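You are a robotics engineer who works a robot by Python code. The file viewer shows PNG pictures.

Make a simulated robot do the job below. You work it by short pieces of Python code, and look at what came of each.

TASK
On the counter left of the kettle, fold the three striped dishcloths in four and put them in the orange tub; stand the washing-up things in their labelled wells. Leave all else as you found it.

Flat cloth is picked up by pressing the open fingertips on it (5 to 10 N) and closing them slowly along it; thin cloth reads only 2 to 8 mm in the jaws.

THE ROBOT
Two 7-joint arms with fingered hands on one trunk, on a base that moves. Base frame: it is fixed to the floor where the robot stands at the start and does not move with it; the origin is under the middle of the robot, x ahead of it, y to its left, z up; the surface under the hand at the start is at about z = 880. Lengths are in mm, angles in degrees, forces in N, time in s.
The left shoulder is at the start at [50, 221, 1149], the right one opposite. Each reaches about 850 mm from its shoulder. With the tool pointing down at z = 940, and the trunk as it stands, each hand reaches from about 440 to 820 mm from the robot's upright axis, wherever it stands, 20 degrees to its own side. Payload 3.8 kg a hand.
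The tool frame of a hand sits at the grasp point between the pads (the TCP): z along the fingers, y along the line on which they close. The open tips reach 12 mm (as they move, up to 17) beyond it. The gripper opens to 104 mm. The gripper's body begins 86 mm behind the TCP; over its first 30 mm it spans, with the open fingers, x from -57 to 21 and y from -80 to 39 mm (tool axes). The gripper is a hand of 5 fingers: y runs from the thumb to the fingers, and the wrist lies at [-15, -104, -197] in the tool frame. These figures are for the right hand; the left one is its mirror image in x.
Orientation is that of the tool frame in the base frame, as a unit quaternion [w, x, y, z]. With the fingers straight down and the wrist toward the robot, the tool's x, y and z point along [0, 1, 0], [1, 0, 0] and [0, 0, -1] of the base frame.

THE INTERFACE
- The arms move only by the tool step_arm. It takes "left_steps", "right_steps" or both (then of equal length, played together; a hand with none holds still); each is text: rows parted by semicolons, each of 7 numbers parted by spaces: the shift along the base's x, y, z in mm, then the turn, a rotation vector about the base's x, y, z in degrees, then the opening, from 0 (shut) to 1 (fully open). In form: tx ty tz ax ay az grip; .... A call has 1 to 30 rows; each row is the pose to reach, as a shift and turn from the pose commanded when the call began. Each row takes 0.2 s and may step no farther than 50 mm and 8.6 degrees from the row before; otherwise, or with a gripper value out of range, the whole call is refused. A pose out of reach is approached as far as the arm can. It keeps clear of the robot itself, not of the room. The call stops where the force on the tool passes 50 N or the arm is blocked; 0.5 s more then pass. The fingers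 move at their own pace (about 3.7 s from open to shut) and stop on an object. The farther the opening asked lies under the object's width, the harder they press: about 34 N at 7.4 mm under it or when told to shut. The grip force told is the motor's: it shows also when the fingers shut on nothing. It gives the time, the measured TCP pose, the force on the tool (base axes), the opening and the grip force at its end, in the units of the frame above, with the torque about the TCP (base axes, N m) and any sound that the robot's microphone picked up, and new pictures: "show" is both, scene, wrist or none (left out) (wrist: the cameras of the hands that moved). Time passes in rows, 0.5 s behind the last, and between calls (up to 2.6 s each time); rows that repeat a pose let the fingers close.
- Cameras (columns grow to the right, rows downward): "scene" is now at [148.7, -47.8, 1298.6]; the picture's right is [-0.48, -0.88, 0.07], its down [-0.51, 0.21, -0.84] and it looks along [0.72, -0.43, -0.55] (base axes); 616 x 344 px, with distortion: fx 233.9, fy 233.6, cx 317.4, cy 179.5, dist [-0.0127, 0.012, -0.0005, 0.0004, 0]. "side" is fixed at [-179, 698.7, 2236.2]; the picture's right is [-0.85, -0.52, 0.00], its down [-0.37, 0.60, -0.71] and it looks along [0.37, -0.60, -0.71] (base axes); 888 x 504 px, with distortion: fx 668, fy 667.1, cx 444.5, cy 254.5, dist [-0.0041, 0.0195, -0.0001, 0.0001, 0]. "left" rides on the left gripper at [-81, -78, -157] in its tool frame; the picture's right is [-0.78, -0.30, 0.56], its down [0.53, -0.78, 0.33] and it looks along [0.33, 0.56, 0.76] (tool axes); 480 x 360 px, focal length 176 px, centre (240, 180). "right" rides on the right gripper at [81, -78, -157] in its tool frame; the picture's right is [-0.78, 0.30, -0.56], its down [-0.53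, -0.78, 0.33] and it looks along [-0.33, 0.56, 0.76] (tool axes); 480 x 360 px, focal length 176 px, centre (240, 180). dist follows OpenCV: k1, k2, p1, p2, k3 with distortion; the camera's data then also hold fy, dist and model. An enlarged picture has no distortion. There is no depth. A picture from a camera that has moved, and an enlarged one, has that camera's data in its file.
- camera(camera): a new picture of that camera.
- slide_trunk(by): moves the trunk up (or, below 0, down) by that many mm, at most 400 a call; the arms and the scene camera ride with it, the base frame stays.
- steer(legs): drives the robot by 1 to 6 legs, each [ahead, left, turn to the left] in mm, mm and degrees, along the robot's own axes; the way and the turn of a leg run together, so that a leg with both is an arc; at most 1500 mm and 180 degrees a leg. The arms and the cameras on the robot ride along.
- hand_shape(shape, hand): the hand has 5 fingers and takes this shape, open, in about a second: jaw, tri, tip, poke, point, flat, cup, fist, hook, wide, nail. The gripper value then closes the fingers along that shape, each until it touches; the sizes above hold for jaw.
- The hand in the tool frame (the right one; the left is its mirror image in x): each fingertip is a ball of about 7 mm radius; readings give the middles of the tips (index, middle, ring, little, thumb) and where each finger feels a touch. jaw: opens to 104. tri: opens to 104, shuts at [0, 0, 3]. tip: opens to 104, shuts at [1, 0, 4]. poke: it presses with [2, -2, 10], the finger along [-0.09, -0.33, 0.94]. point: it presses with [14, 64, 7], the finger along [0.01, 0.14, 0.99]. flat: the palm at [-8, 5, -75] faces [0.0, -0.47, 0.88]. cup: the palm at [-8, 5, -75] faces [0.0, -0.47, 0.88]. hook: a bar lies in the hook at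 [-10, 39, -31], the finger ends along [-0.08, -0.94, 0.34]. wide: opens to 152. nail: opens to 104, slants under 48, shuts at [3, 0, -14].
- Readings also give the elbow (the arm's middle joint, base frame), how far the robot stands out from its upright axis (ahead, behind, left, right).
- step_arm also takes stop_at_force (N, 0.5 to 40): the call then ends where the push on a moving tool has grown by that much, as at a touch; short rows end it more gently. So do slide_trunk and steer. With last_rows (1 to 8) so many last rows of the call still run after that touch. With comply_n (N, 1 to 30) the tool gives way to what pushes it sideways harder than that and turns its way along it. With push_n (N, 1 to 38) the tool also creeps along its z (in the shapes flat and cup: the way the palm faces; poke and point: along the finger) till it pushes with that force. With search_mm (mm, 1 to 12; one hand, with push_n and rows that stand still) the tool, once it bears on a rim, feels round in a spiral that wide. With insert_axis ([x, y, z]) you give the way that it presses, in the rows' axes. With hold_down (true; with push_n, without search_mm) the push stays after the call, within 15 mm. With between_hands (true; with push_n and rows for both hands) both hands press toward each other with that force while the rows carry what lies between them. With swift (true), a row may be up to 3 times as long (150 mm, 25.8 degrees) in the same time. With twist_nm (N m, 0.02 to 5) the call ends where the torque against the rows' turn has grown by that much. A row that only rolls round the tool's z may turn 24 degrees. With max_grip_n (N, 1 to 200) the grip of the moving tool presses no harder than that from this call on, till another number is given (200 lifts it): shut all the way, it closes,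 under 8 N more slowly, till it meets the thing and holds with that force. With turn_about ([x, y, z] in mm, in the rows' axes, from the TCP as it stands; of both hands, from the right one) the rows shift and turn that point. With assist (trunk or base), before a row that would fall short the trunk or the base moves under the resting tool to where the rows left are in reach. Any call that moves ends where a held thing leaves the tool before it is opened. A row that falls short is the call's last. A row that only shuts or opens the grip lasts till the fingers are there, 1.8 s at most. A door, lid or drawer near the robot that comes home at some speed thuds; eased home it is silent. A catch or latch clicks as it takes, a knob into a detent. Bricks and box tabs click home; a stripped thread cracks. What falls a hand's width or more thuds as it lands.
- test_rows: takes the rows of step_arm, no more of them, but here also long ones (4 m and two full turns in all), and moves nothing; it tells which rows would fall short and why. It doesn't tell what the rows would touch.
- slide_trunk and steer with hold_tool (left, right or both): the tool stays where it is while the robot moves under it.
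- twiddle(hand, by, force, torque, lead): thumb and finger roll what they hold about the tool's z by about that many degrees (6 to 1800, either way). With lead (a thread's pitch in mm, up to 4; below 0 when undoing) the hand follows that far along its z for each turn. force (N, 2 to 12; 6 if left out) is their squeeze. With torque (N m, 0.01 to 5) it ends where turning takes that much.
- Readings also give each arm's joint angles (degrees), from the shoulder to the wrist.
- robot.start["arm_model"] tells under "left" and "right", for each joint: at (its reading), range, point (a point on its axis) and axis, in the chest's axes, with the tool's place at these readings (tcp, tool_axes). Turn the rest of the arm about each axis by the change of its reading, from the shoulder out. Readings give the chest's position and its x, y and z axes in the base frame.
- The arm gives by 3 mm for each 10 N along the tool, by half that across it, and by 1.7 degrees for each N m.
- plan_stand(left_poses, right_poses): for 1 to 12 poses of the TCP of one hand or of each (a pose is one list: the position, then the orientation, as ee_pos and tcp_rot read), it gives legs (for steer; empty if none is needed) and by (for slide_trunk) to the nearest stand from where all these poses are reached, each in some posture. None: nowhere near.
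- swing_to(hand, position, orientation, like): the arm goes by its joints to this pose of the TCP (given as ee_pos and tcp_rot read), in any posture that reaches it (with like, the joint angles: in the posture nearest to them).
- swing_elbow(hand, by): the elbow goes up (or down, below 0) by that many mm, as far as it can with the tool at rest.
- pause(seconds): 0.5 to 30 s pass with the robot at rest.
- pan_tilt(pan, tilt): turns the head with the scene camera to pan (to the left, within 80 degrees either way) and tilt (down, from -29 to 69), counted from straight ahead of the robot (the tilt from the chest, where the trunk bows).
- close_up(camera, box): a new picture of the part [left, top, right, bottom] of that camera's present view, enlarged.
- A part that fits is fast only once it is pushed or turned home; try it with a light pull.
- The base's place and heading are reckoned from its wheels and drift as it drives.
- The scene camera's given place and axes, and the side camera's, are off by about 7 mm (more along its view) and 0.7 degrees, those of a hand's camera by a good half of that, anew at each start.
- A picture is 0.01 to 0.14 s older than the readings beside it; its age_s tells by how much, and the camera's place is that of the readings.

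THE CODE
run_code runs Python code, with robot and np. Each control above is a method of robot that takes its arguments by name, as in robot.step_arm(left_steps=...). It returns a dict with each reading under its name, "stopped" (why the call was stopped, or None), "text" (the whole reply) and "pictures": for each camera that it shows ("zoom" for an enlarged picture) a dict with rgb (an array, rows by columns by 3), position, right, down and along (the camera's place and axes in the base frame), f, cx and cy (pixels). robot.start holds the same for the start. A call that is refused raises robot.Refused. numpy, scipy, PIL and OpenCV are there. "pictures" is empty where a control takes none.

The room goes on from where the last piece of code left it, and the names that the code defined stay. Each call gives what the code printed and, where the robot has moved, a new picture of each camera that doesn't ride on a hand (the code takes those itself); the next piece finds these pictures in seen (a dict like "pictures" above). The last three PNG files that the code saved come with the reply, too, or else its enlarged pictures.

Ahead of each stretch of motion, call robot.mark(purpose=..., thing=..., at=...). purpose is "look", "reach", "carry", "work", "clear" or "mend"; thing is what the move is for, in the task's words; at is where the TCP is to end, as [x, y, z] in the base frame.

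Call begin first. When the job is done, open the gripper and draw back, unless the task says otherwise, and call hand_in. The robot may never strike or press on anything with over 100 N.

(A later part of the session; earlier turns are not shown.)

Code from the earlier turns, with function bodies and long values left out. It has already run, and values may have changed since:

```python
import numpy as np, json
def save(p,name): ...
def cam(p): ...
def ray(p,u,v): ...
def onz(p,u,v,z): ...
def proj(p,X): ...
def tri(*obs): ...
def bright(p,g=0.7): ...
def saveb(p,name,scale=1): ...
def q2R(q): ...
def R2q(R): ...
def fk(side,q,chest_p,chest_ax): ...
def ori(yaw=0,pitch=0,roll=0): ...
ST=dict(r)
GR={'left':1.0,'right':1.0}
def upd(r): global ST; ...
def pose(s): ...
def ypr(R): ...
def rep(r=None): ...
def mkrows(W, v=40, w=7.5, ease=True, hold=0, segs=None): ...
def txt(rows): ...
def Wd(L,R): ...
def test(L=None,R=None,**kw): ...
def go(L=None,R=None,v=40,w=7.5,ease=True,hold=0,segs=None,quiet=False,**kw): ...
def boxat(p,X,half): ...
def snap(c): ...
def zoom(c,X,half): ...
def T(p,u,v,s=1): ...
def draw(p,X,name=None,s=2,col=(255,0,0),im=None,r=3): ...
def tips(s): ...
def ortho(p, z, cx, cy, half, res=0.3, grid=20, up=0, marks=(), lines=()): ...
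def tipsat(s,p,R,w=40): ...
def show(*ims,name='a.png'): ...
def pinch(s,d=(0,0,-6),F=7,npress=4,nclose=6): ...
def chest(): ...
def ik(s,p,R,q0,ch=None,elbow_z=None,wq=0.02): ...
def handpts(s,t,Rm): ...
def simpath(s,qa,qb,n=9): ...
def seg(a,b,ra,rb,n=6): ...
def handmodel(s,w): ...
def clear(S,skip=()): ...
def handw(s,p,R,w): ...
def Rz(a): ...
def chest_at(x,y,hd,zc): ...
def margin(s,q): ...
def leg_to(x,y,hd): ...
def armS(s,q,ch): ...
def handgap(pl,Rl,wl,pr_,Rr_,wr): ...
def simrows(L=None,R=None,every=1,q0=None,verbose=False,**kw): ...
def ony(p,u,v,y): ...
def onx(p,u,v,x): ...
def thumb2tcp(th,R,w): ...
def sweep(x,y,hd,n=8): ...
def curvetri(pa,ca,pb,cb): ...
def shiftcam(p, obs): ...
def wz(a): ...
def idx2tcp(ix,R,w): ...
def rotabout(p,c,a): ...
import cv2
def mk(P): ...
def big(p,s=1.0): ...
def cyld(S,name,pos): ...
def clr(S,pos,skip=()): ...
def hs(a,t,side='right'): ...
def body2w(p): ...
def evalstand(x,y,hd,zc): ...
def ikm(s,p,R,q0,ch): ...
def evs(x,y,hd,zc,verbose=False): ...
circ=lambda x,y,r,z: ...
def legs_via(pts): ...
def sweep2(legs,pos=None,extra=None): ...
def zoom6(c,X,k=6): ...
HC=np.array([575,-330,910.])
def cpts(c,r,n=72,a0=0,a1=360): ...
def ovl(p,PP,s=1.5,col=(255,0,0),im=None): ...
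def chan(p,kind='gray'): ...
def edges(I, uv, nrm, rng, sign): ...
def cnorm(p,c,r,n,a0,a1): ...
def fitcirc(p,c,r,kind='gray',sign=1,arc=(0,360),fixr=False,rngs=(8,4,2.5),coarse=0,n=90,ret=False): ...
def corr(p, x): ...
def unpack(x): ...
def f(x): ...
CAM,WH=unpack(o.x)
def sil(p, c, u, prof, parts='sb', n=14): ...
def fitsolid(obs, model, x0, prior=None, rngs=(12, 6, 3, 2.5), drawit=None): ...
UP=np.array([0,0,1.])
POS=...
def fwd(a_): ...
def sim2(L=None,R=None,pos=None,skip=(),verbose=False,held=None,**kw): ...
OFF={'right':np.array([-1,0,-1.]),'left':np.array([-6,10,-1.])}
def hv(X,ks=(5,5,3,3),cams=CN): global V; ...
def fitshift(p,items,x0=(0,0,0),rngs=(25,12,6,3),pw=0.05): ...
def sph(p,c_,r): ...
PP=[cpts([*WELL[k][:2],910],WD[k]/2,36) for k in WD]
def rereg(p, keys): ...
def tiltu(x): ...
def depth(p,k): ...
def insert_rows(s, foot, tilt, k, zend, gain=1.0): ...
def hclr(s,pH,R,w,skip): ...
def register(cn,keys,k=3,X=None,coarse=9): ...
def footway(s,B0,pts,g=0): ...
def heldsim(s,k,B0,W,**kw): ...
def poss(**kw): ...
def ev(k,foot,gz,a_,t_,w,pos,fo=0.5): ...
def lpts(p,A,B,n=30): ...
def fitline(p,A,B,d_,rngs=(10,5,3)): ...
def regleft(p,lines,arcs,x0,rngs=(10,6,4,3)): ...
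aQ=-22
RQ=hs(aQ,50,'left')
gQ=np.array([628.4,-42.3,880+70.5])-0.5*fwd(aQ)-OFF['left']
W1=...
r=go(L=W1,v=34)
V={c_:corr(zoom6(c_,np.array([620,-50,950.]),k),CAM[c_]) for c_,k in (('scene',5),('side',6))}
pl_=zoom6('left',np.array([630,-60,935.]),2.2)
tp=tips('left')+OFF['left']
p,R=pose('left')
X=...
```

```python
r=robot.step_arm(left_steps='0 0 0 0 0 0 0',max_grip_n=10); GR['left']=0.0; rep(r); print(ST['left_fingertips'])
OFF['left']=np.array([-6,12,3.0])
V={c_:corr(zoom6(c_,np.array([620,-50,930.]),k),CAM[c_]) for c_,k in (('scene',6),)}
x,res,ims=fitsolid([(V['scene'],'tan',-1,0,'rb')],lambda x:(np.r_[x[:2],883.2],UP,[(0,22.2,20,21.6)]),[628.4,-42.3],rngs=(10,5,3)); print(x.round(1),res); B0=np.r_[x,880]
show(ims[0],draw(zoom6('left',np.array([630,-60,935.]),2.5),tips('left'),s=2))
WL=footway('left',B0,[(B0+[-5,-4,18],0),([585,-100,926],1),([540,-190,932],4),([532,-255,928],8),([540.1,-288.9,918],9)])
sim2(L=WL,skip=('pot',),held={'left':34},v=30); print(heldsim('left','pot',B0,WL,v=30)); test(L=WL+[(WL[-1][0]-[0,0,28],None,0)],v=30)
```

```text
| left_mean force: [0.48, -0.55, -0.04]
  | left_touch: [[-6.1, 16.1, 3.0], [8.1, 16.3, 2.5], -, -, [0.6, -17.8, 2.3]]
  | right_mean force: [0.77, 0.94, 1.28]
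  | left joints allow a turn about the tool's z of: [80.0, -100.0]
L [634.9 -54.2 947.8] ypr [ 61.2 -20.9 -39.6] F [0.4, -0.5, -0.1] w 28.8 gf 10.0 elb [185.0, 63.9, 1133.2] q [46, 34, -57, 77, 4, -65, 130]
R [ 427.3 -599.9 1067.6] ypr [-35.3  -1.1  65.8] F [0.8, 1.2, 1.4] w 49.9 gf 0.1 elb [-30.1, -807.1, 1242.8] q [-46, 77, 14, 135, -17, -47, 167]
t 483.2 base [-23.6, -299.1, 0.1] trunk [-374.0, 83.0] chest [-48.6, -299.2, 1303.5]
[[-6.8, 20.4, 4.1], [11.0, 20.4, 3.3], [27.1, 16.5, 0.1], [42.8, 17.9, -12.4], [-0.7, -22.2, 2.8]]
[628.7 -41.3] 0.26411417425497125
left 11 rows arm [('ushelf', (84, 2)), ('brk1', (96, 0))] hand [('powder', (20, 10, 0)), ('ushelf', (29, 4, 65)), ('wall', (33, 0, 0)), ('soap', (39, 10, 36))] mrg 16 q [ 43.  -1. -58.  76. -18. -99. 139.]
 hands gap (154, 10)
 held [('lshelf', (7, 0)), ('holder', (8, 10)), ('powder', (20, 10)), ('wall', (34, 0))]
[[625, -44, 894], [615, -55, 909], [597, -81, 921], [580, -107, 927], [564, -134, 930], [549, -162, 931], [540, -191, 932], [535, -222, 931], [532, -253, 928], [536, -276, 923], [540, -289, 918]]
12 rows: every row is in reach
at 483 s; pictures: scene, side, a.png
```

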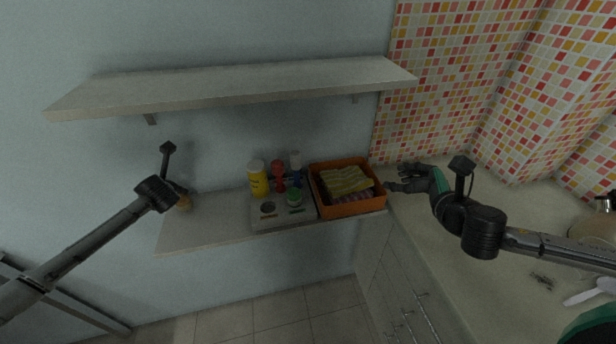

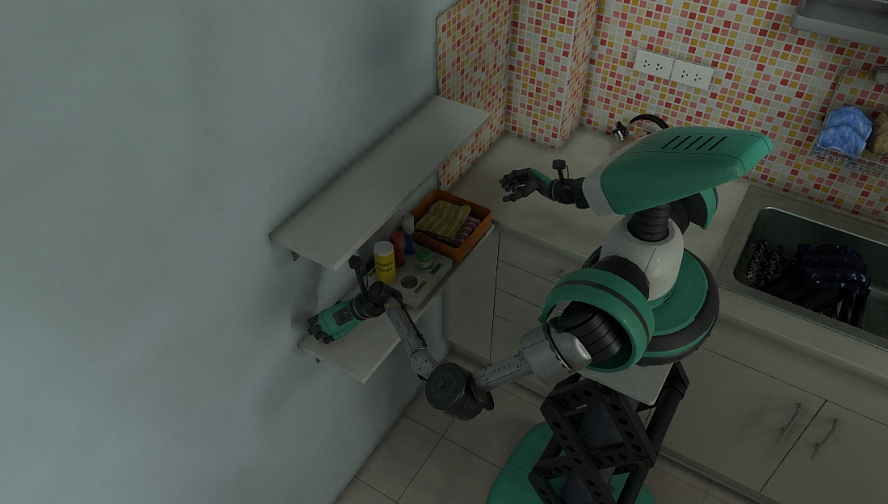

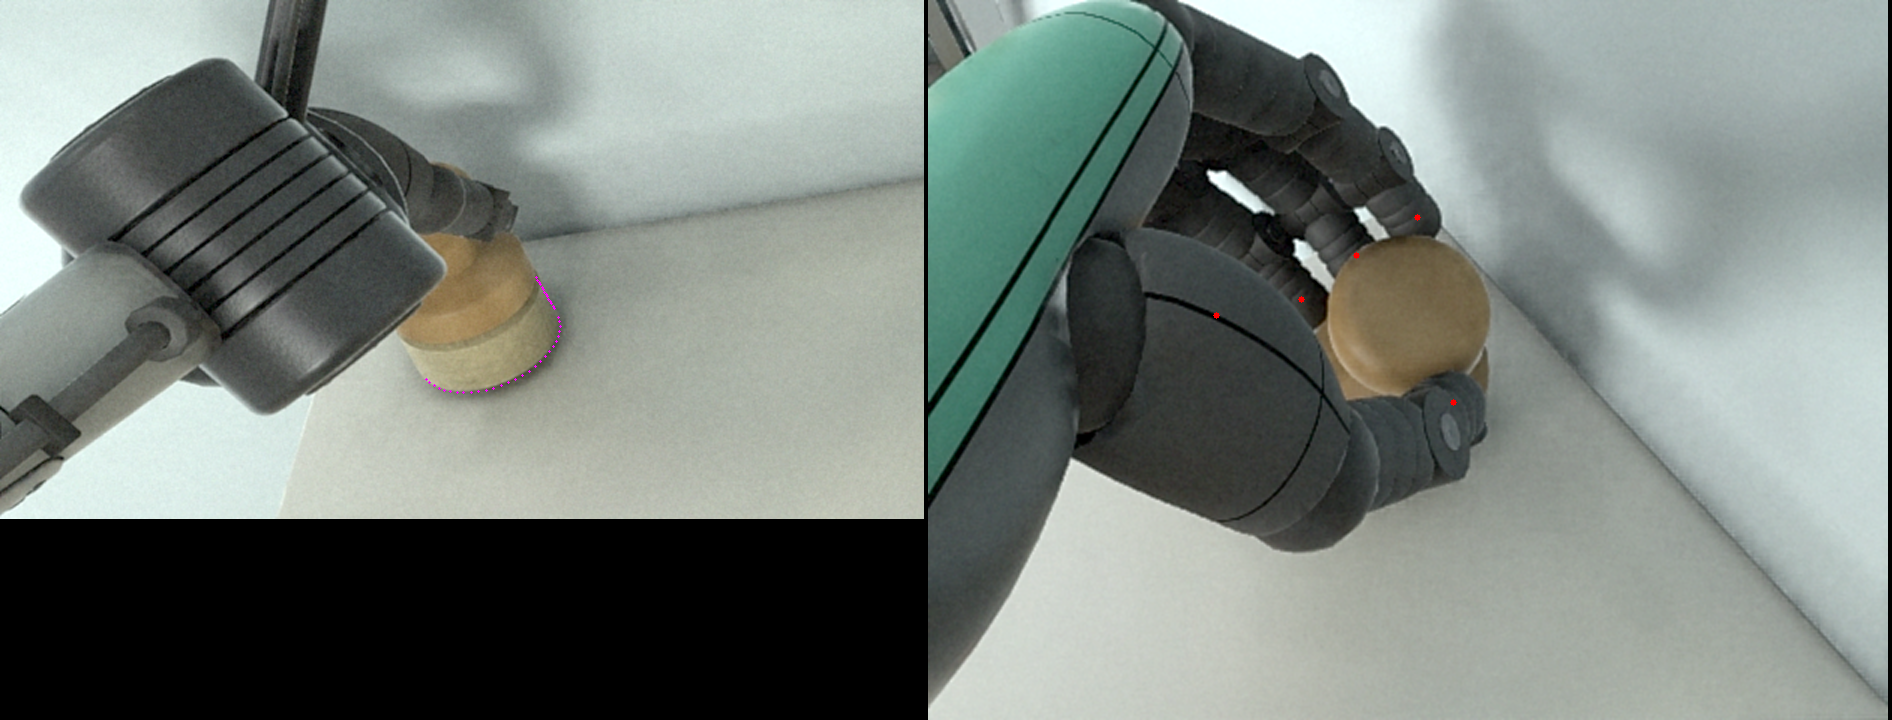

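```python
WL=footway('left',B0,[(B0+[-5,-4,18],0),([585,-100,926],1),([540,-190,932],4),([532,-255,928],8),([539.8,-287,919],9)])
robot.mark(purpose='carry',thing='pot brush',at=(WL[-1][0]-[0,0,28]).round().tolist())
r=go(L=WL,v=30)
V={c_:corr(zoom6(c_,np.array([545,-300,930.]),k),CAM[c_]) for c_,k in (('scene',6),('side',6),('right',3.5))}
pl_=zoom6('left',np.array([550,-320,920.]),2.0)
show(ovl(V['scene'],PP),ovl(V['side'],PP,1)); show(ovl(V['right'],PP,2),ovl(pl_,[],2),name='b.png')
```

```text
| left_touch: [[-6.4, 15.7, 4.5], [8.4, 15.2, 3.4], -, -, [0.3, -17.8, 2.4]]
  | left joints allow a turn about the tool's z of: [360.0, -60.0]
L [ 546.2 -299.7  987. ] ypr [ 70.3 -20.4 -39.7] F [0.4, -0.3, -0.5] w 27.5 gf 10.2 elb [216.9, -88.8, 1116.2] q [49, 3, -67, 77, -8, -101, 145]
R [ 427.5 -600.2 1067.5] ypr [-35.3  -1.1  65.8] F [0.7, 0.8, 1.5] w 49.9 gf 0.1 elb [-30.1, -807.1, 1242.8] q [-46, 77, 14, 135, -17, -47, 167]
t 485.8 base [-23.6, -299.1, 0.1] trunk [-374.0, 83.0] chest [-48.3, -299.6, 1303.6]
at 486 s; pictures: scene, side, a.png, b.png
```

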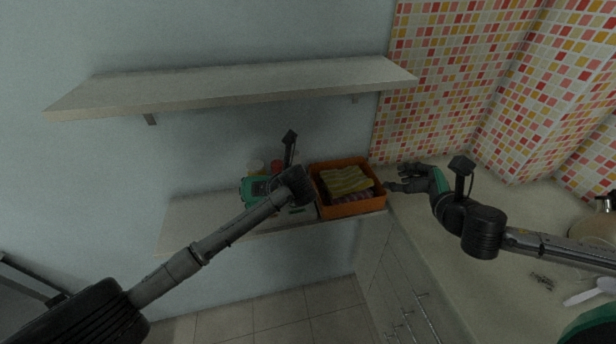

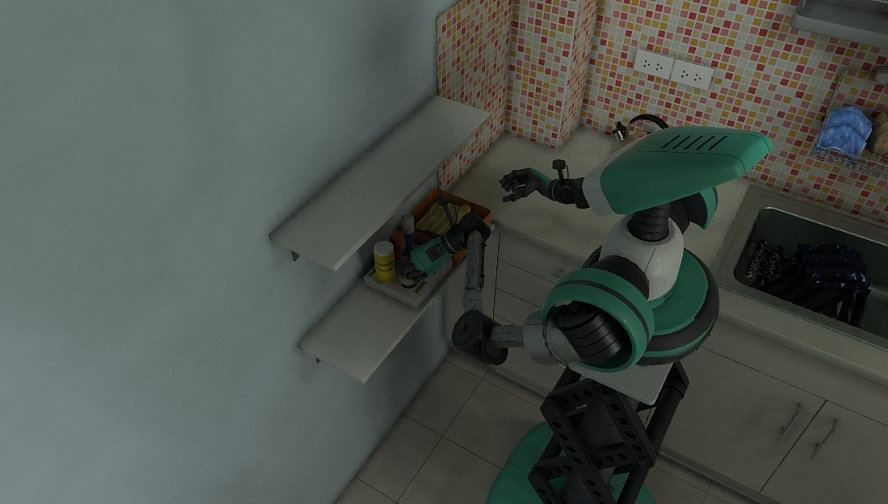

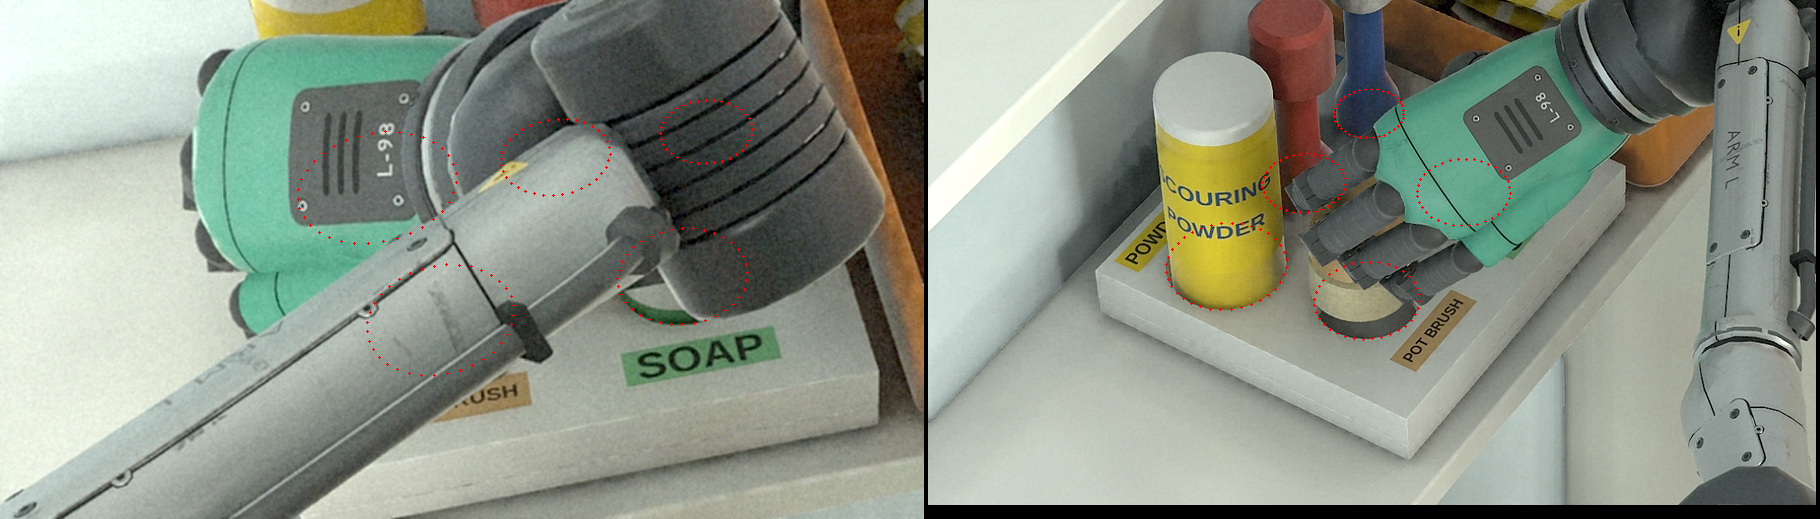

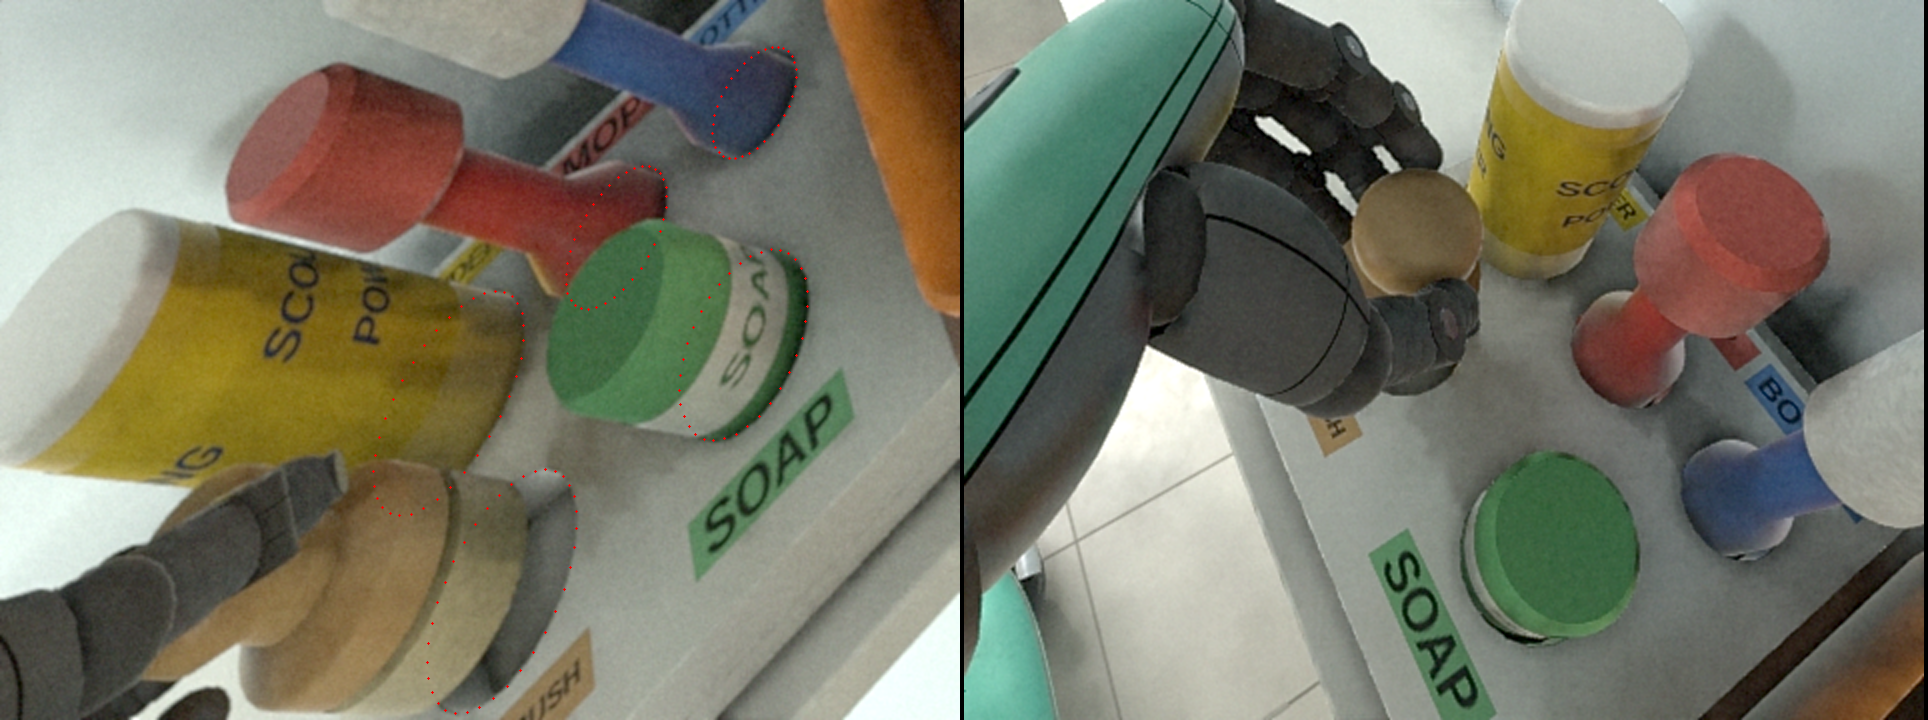

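```python
for cn,arc in(('right',(150,300)),('side',(60,190))):
    c_,r_,res=fitcirc(V[cn],[*WH['pot'][:2],910],WH['pot'][2],arc=arc,fixr=True,n=50,rngs=(4,3)); print(cn,(c_[:2]-WH['pot'][:2]).round(2),res)
ob=[(V['right'],'tan',-1,0,'sb'),(V['side'],'tan',-1,0,'lb'),(V['right'],'tan',-1,1,'s')]
x,res,ims=fitsolid(ob,lambda x:(x[:3],tiltu(x[3:5]),[(0,x[5],18,x[5]-0.5),(22,22.1,34,22.1)]),[540,-288,922,0,0,22.2],prior=lambda x:np.r_[x[3:5]*0.5,(x[5]-22)*2],rngs=(10,6,4,3)); print(x.round(1),res); XB=x
show(ims[0],ims[1])
```

```text
right [ 0.  -0.3] 0.10587560949765379
side [ 0. -0.] 0.11842369274002065
[ 540.9 -285.   921.2   -0.1   -3.3   22.4] 0.2415964938587071
at 486 s; pictures: a.png
```

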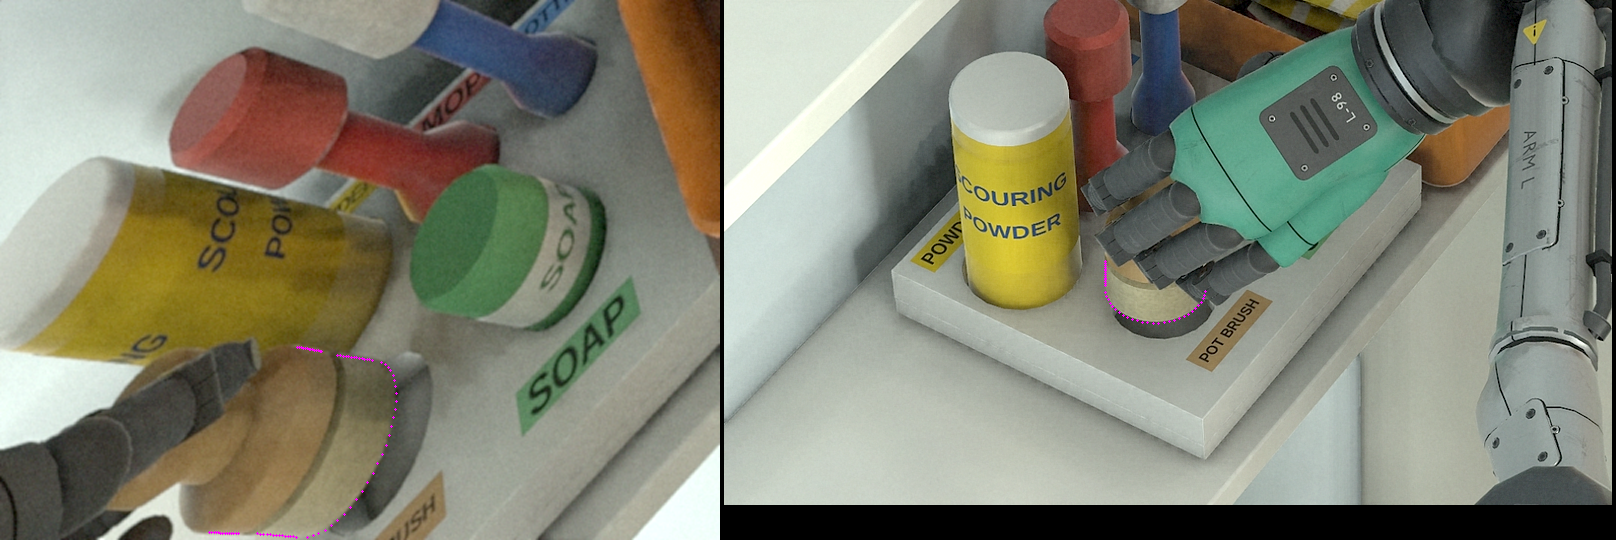

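```python
z0=pose('left')[0][2]
rows=insert_rows('left',XB[:3],XB[3:5],'pot',890.5,gain=0.8); print(rows.round(1)[[0,1,-1]])
r=robot.step_arm(left_steps=txt(rows),stop_at_force=3); rep(r); print('down',z0-pose('left')[0][2])
V={c_:corr(zoom6(c_,np.array([545,-300,930.]),k),CAM[c_]) for c_,k in (('side',6),('right',3.5))}
show(ovl(V['side'],[],1),ovl(V['right'],[]))
```

```text
[[ -0.6  -0.6  -2.3  -2.1   0.    0.    0. ]
 [ -0.7  -0.8  -6.4  -2.6   0.1   0.    0. ]
 [ -0.7  -0.8 -30.7  -2.6   0.1   0.    0. ]]
STOPPED: stopped in row 8 (left hand): the force on the tool changed by as much as was asked; the commanded pose now lies on the row's line, as far along as the tool got
  | left_touch: [[-5.3, 15.5, 4.5], [8.4, 15.7, 3.0], -, -, [-1.3, -17.9, 1.2]]
  | left joints allow a turn about the tool's z of: [360.0, -60.0]
  | stopped in row 8 (left hand): the force on the tool changed by as much as was asked; the commanded pose now lies on the row's line, as far along as the tool got
L [ 545.9 -300.7  960.3] ypr [ 69.7 -23.2 -40.9] F [0.3, -0.6, -0.1] w 27.8 gf 10.4 elb [208.1, -88.0, 1105.2] q [46, 3, -66, 76, -9, -96, 148]
R [ 427.4 -600.  1067.6] ypr [-35.3  -1.1  65.8] F [0.5, 0.7, 1.4] w 49.9 gf 0.1 elb [-30.1, -807.1, 1242.8] q [-46, 77, 14, 135, -17, -47, 167]
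t 488.0 base [-23.5, -299.1, 0.1] trunk [-374.0, 82.0] chest [-48.5, -299.3, 1303.6]
down 26.700000000000045
at 488 s; pictures: scene, side, a.png
```

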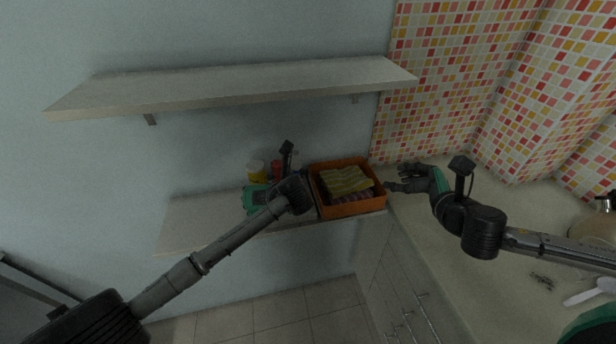

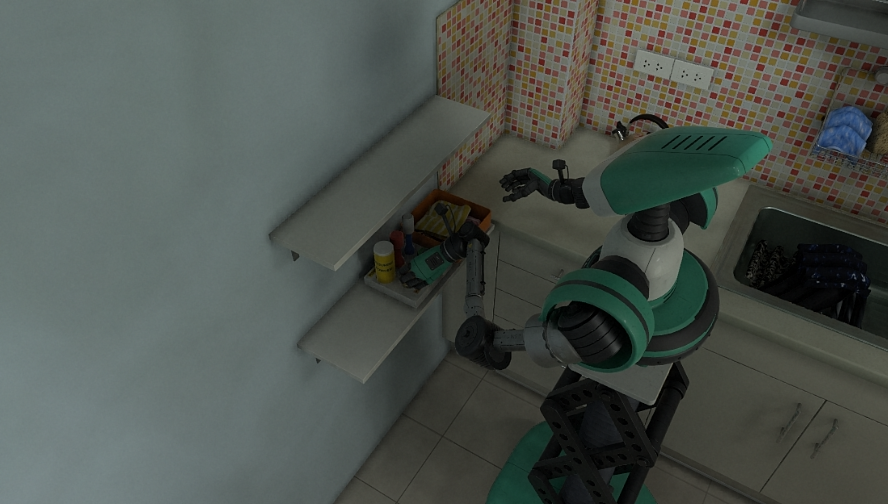

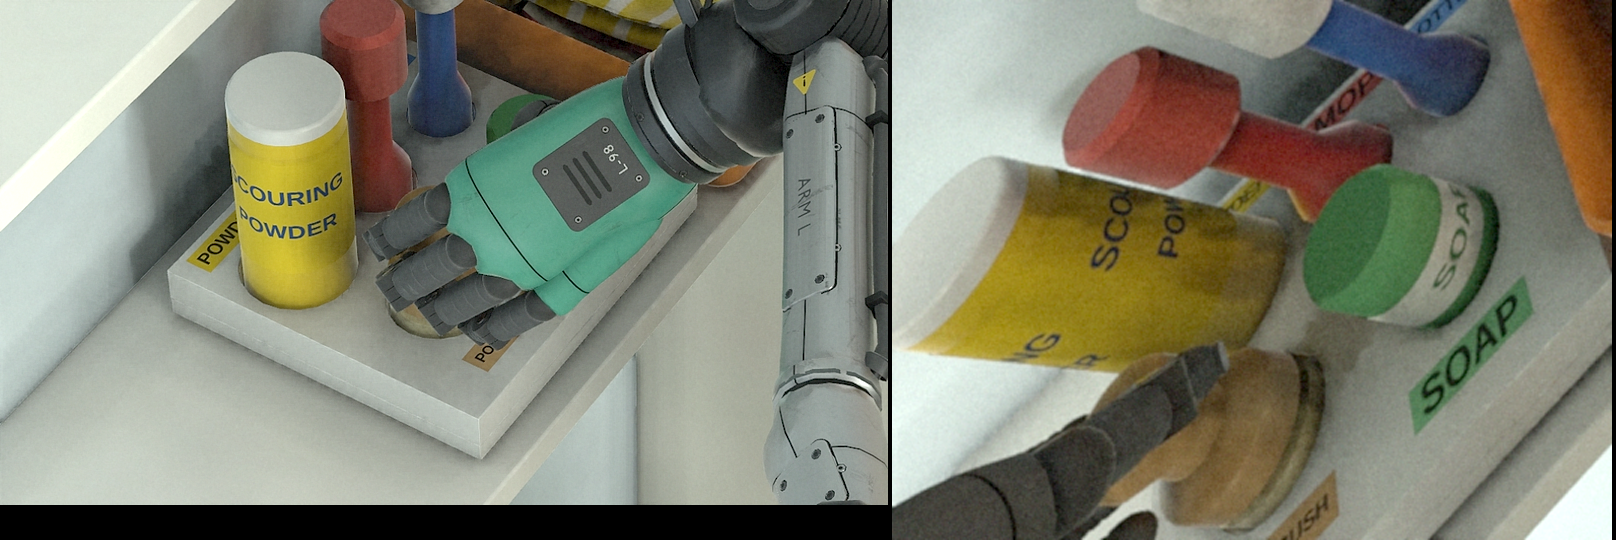

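```python
POS['pot']=[540.1,-288.9,891]
p,R=pose('left'); end=np.array([410,-130,1045.])
W1=[(p-22*fwd(-13)+[0,0,30],R,0.54),(p+[-75,45,62],hs(-20,45,'left'),0.6),(end,hs(-30,36,'left'),0.7)]
GR['left']=0.54
sim2(L=W1,skip=(),v=32); assert test(L=W1,v=32)
robot.mark(purpose='clear',thing='pot brush',at=end.tolist())
r=robot.step_arm(left_steps='0 0 0 0 0 0 0.54'); rep(r)
assert ST['left_gripper_width']>50
r=go(L=W1,v=32)
V={c_:corr(zoom6(c_,np.array([575,-420,930.]),k),CAM[c_]) for c_,k in (('scene',3.5),('side',4),('right',2))}
show(ovl(V['scene'],[]),ovl(V['side'],[],1)); show(ovl(V['right'],[],2),ovl(zoom6('left',np.array([575,-380,930.]),2),[],2),name='b.png')
```

```text
left 9 rows arm [('ushelf', (131, 0)), ('soap', (171, 0))] hand [('pot', (9, 0, 0)), ('soap', (22, 0, 36)), ('powder', (25, 0, 0)), ('ushelf', (60, 2, 65))] mrg 5 q [-12.  27. -22. 139. -25. -72. 114.]
 hands gap (160, 0)
9 rows: every row is in reach
  | left_mean force: [0.3, -0.53, 0.03]
  | right_mean force: [0.61, 0.82, 1.32]
  | left joints allow a turn about the tool's z of: [360.0, -60.0]
L [ 546.  -300.6  960.4] ypr [ 69.7 -23.2 -40.9] F [0.4, -0.6, -0.2] w 55.0 gf 0.1 elb [208.1, -88.0, 1105.2] q [46, 3, -66, 76, -9, -96, 148]
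R [ 427.3 -600.  1067.6] ypr [-35.3  -1.1  65.8] F [0.7, 0.8, 1.3] w 49.9 gf 0.1 elb [-30.1, -807.1, 1242.8] q [-46, 77, 14, 135, -17, -47, 167]
t 489.5 base [-23.6, -299.1, 0.1] trunk [-374.0, 82.0] chest [-48.6, -299.3, 1303.7]
  | left joints allow a turn about the tool's z of: [130.0, -80.0]
L [ 409.3 -129.8 1045.1] ypr [ 48.3 -18.2 -54. ] F [0.5, -0.7, 0.0] w 74.2 gf 0.1 elb [80.0, 165.0, 1165.0] q [29, 61, -63, 139, -11, -85, 152]
R [ 427.  -599.9 1067.6] ypr [-35.3  -1.1  65.8] F [0.7, 0.8, 1.1] w 49.9 gf 0.1 elb [-30.1, -807.1, 1244.0] q [-46, 77, 14, 135, -17, -47, 167]
t 491.8 base [-23.6, -299.2, 0.1] trunk [-374.0, 82.0] chest [-48.8, -299.1, 1304.0]
at 492 s; pictures: scene, side, a.png, b.png
```

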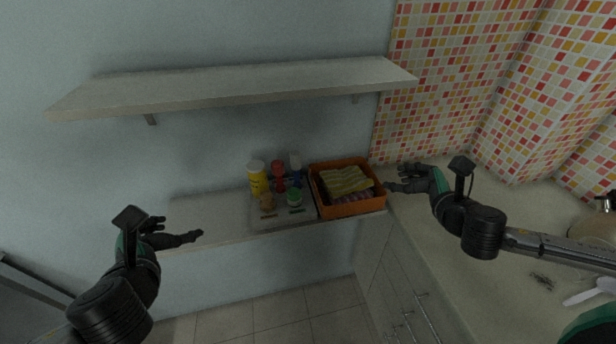

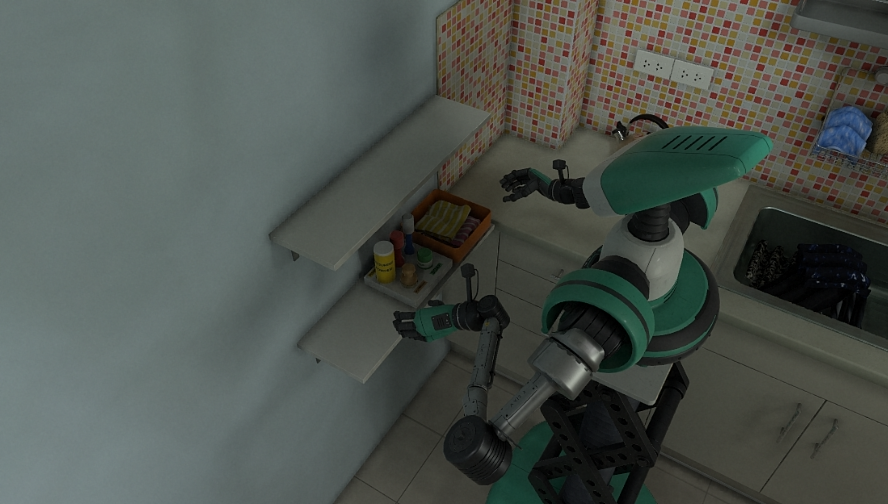

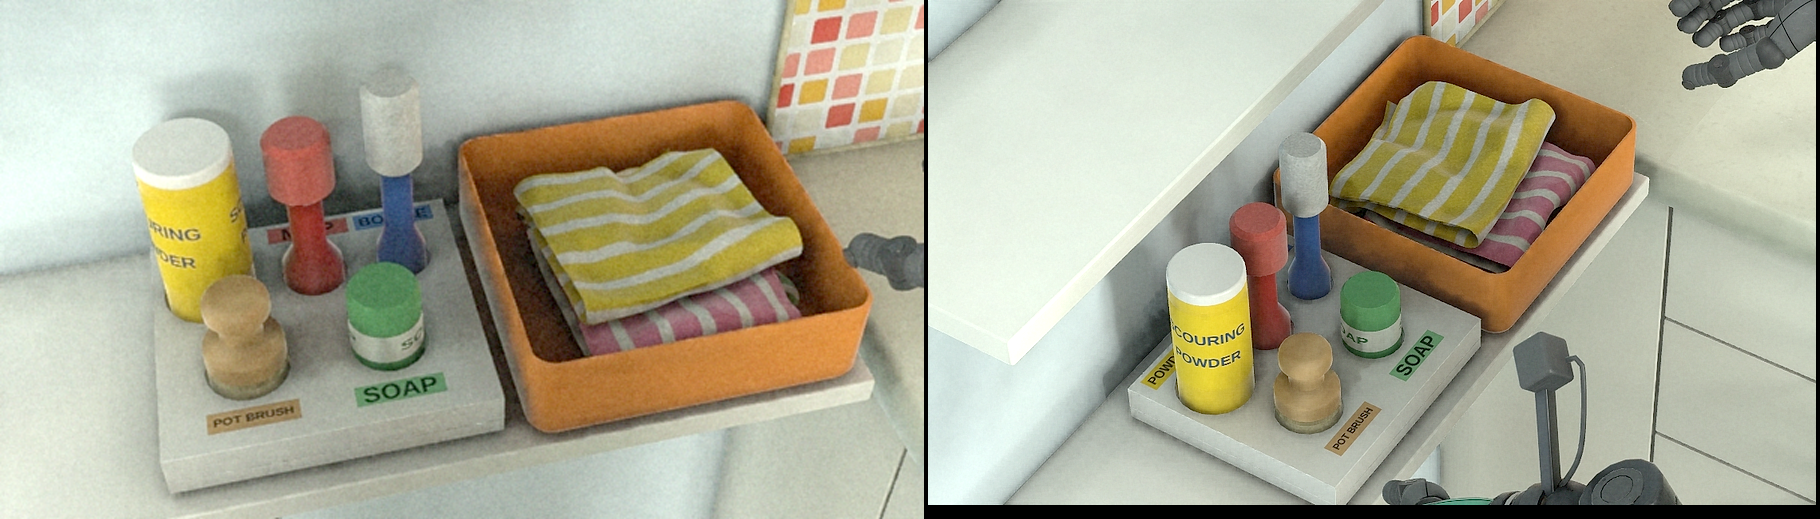

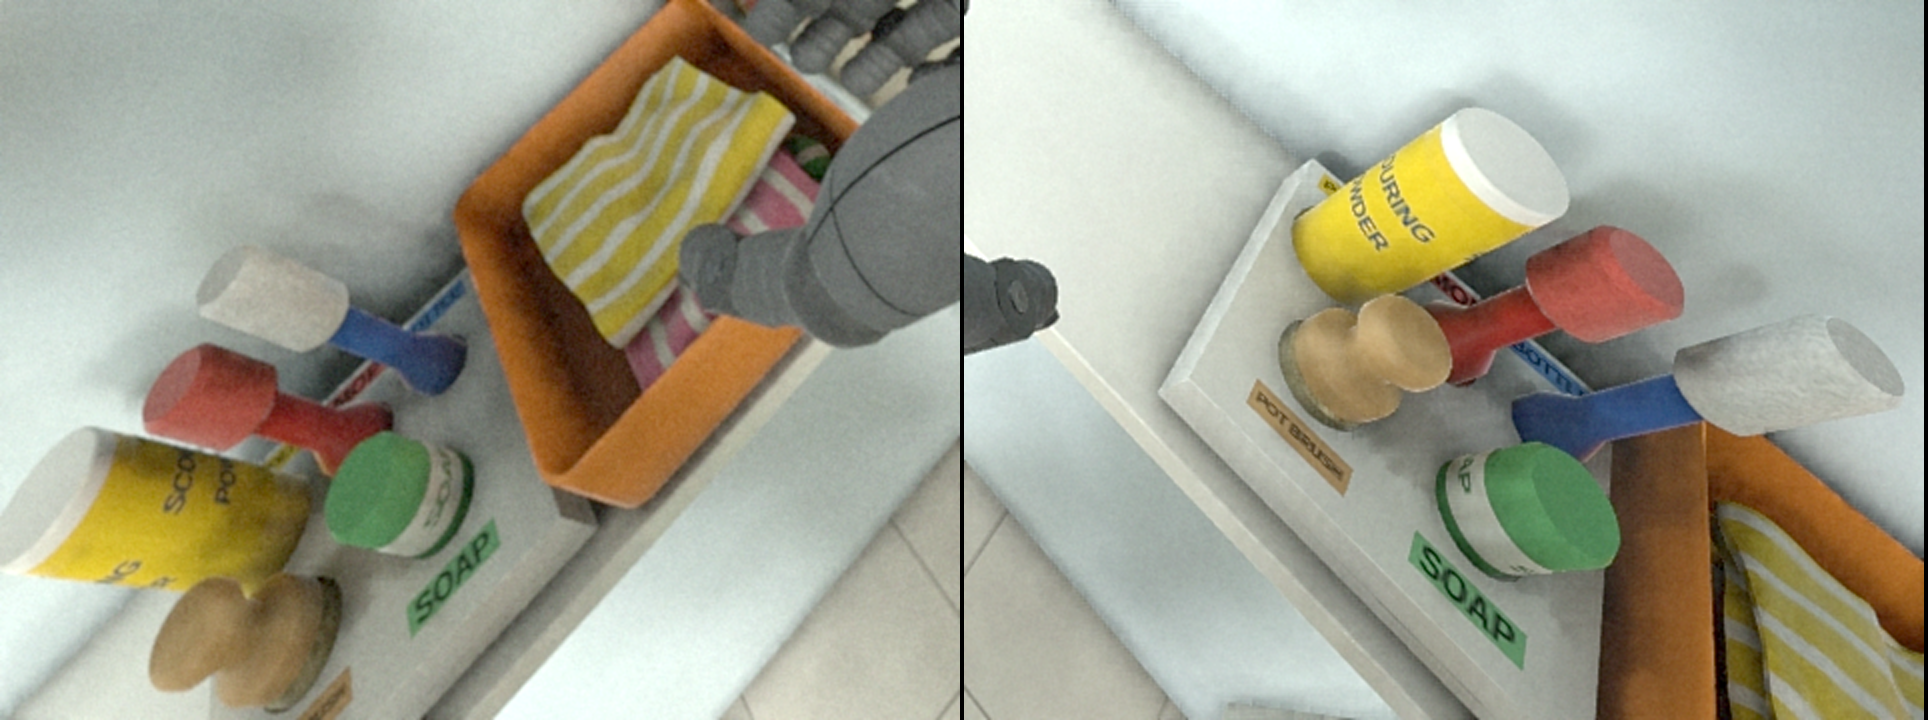

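```python
s0=robot.start['pictures']; print(list(s0))
show(bright(s0['side']),bright(snap('side')))
X=np.array([170,-980,900.]); pn=zoom6('scene',X,3)
show(cv2.resize(bright(s0['scene']),None,fx=1.5,fy=1.5,interpolation=cv2.INTER_CUBIC),ovl(pn,[]),name='b.png')
for s in('left','right'):
    S=handw(s,*pose(s),ST[s+'_gripper_width']); S[:,:3]+=OFF[s]; print(s,clr(S,POS))
```

```text
['scene', 'right', 'left', 'side']
left [('lshelf', (150, 18)), ('brk1', (176, 0)), ('holder', (179, 36))]
right [('tubF', (103, 18)), ('tubR', (104, 18)), ('counter', (145, 27))]
at 492 s; pictures: a.png, b.png
```

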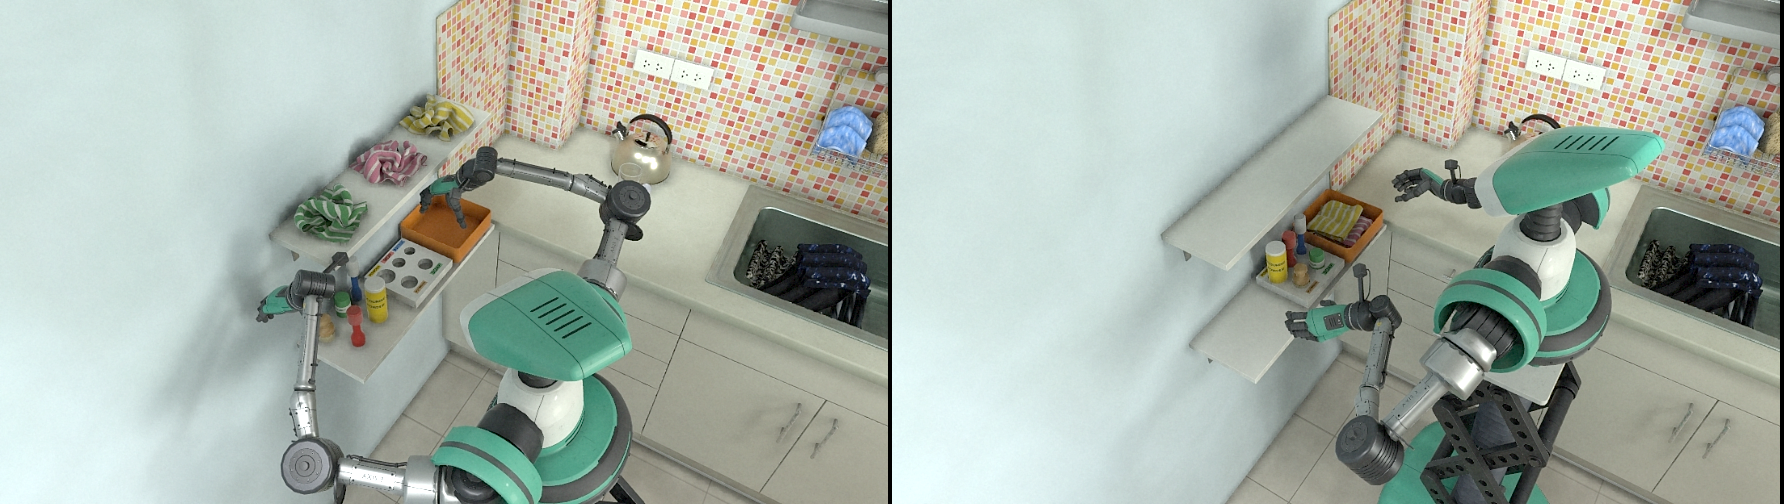

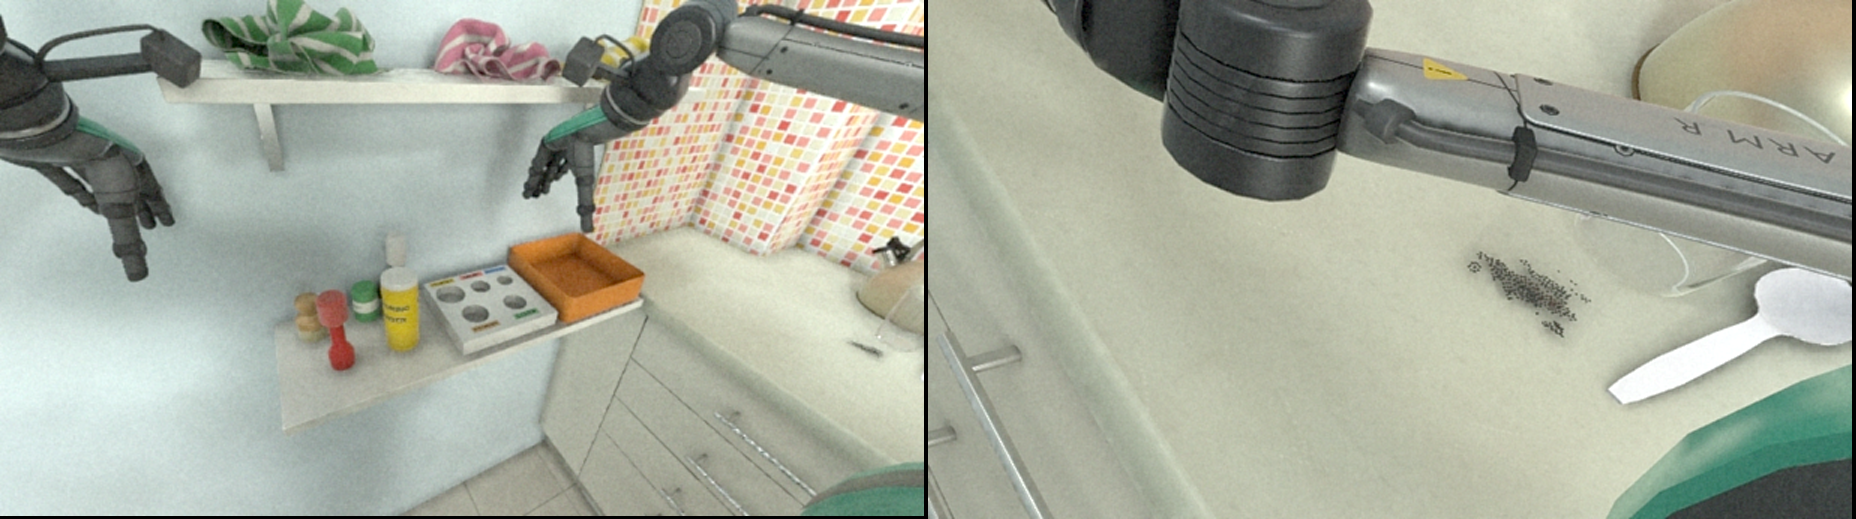

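Request:
hand_in()

```text
Handed in.
```

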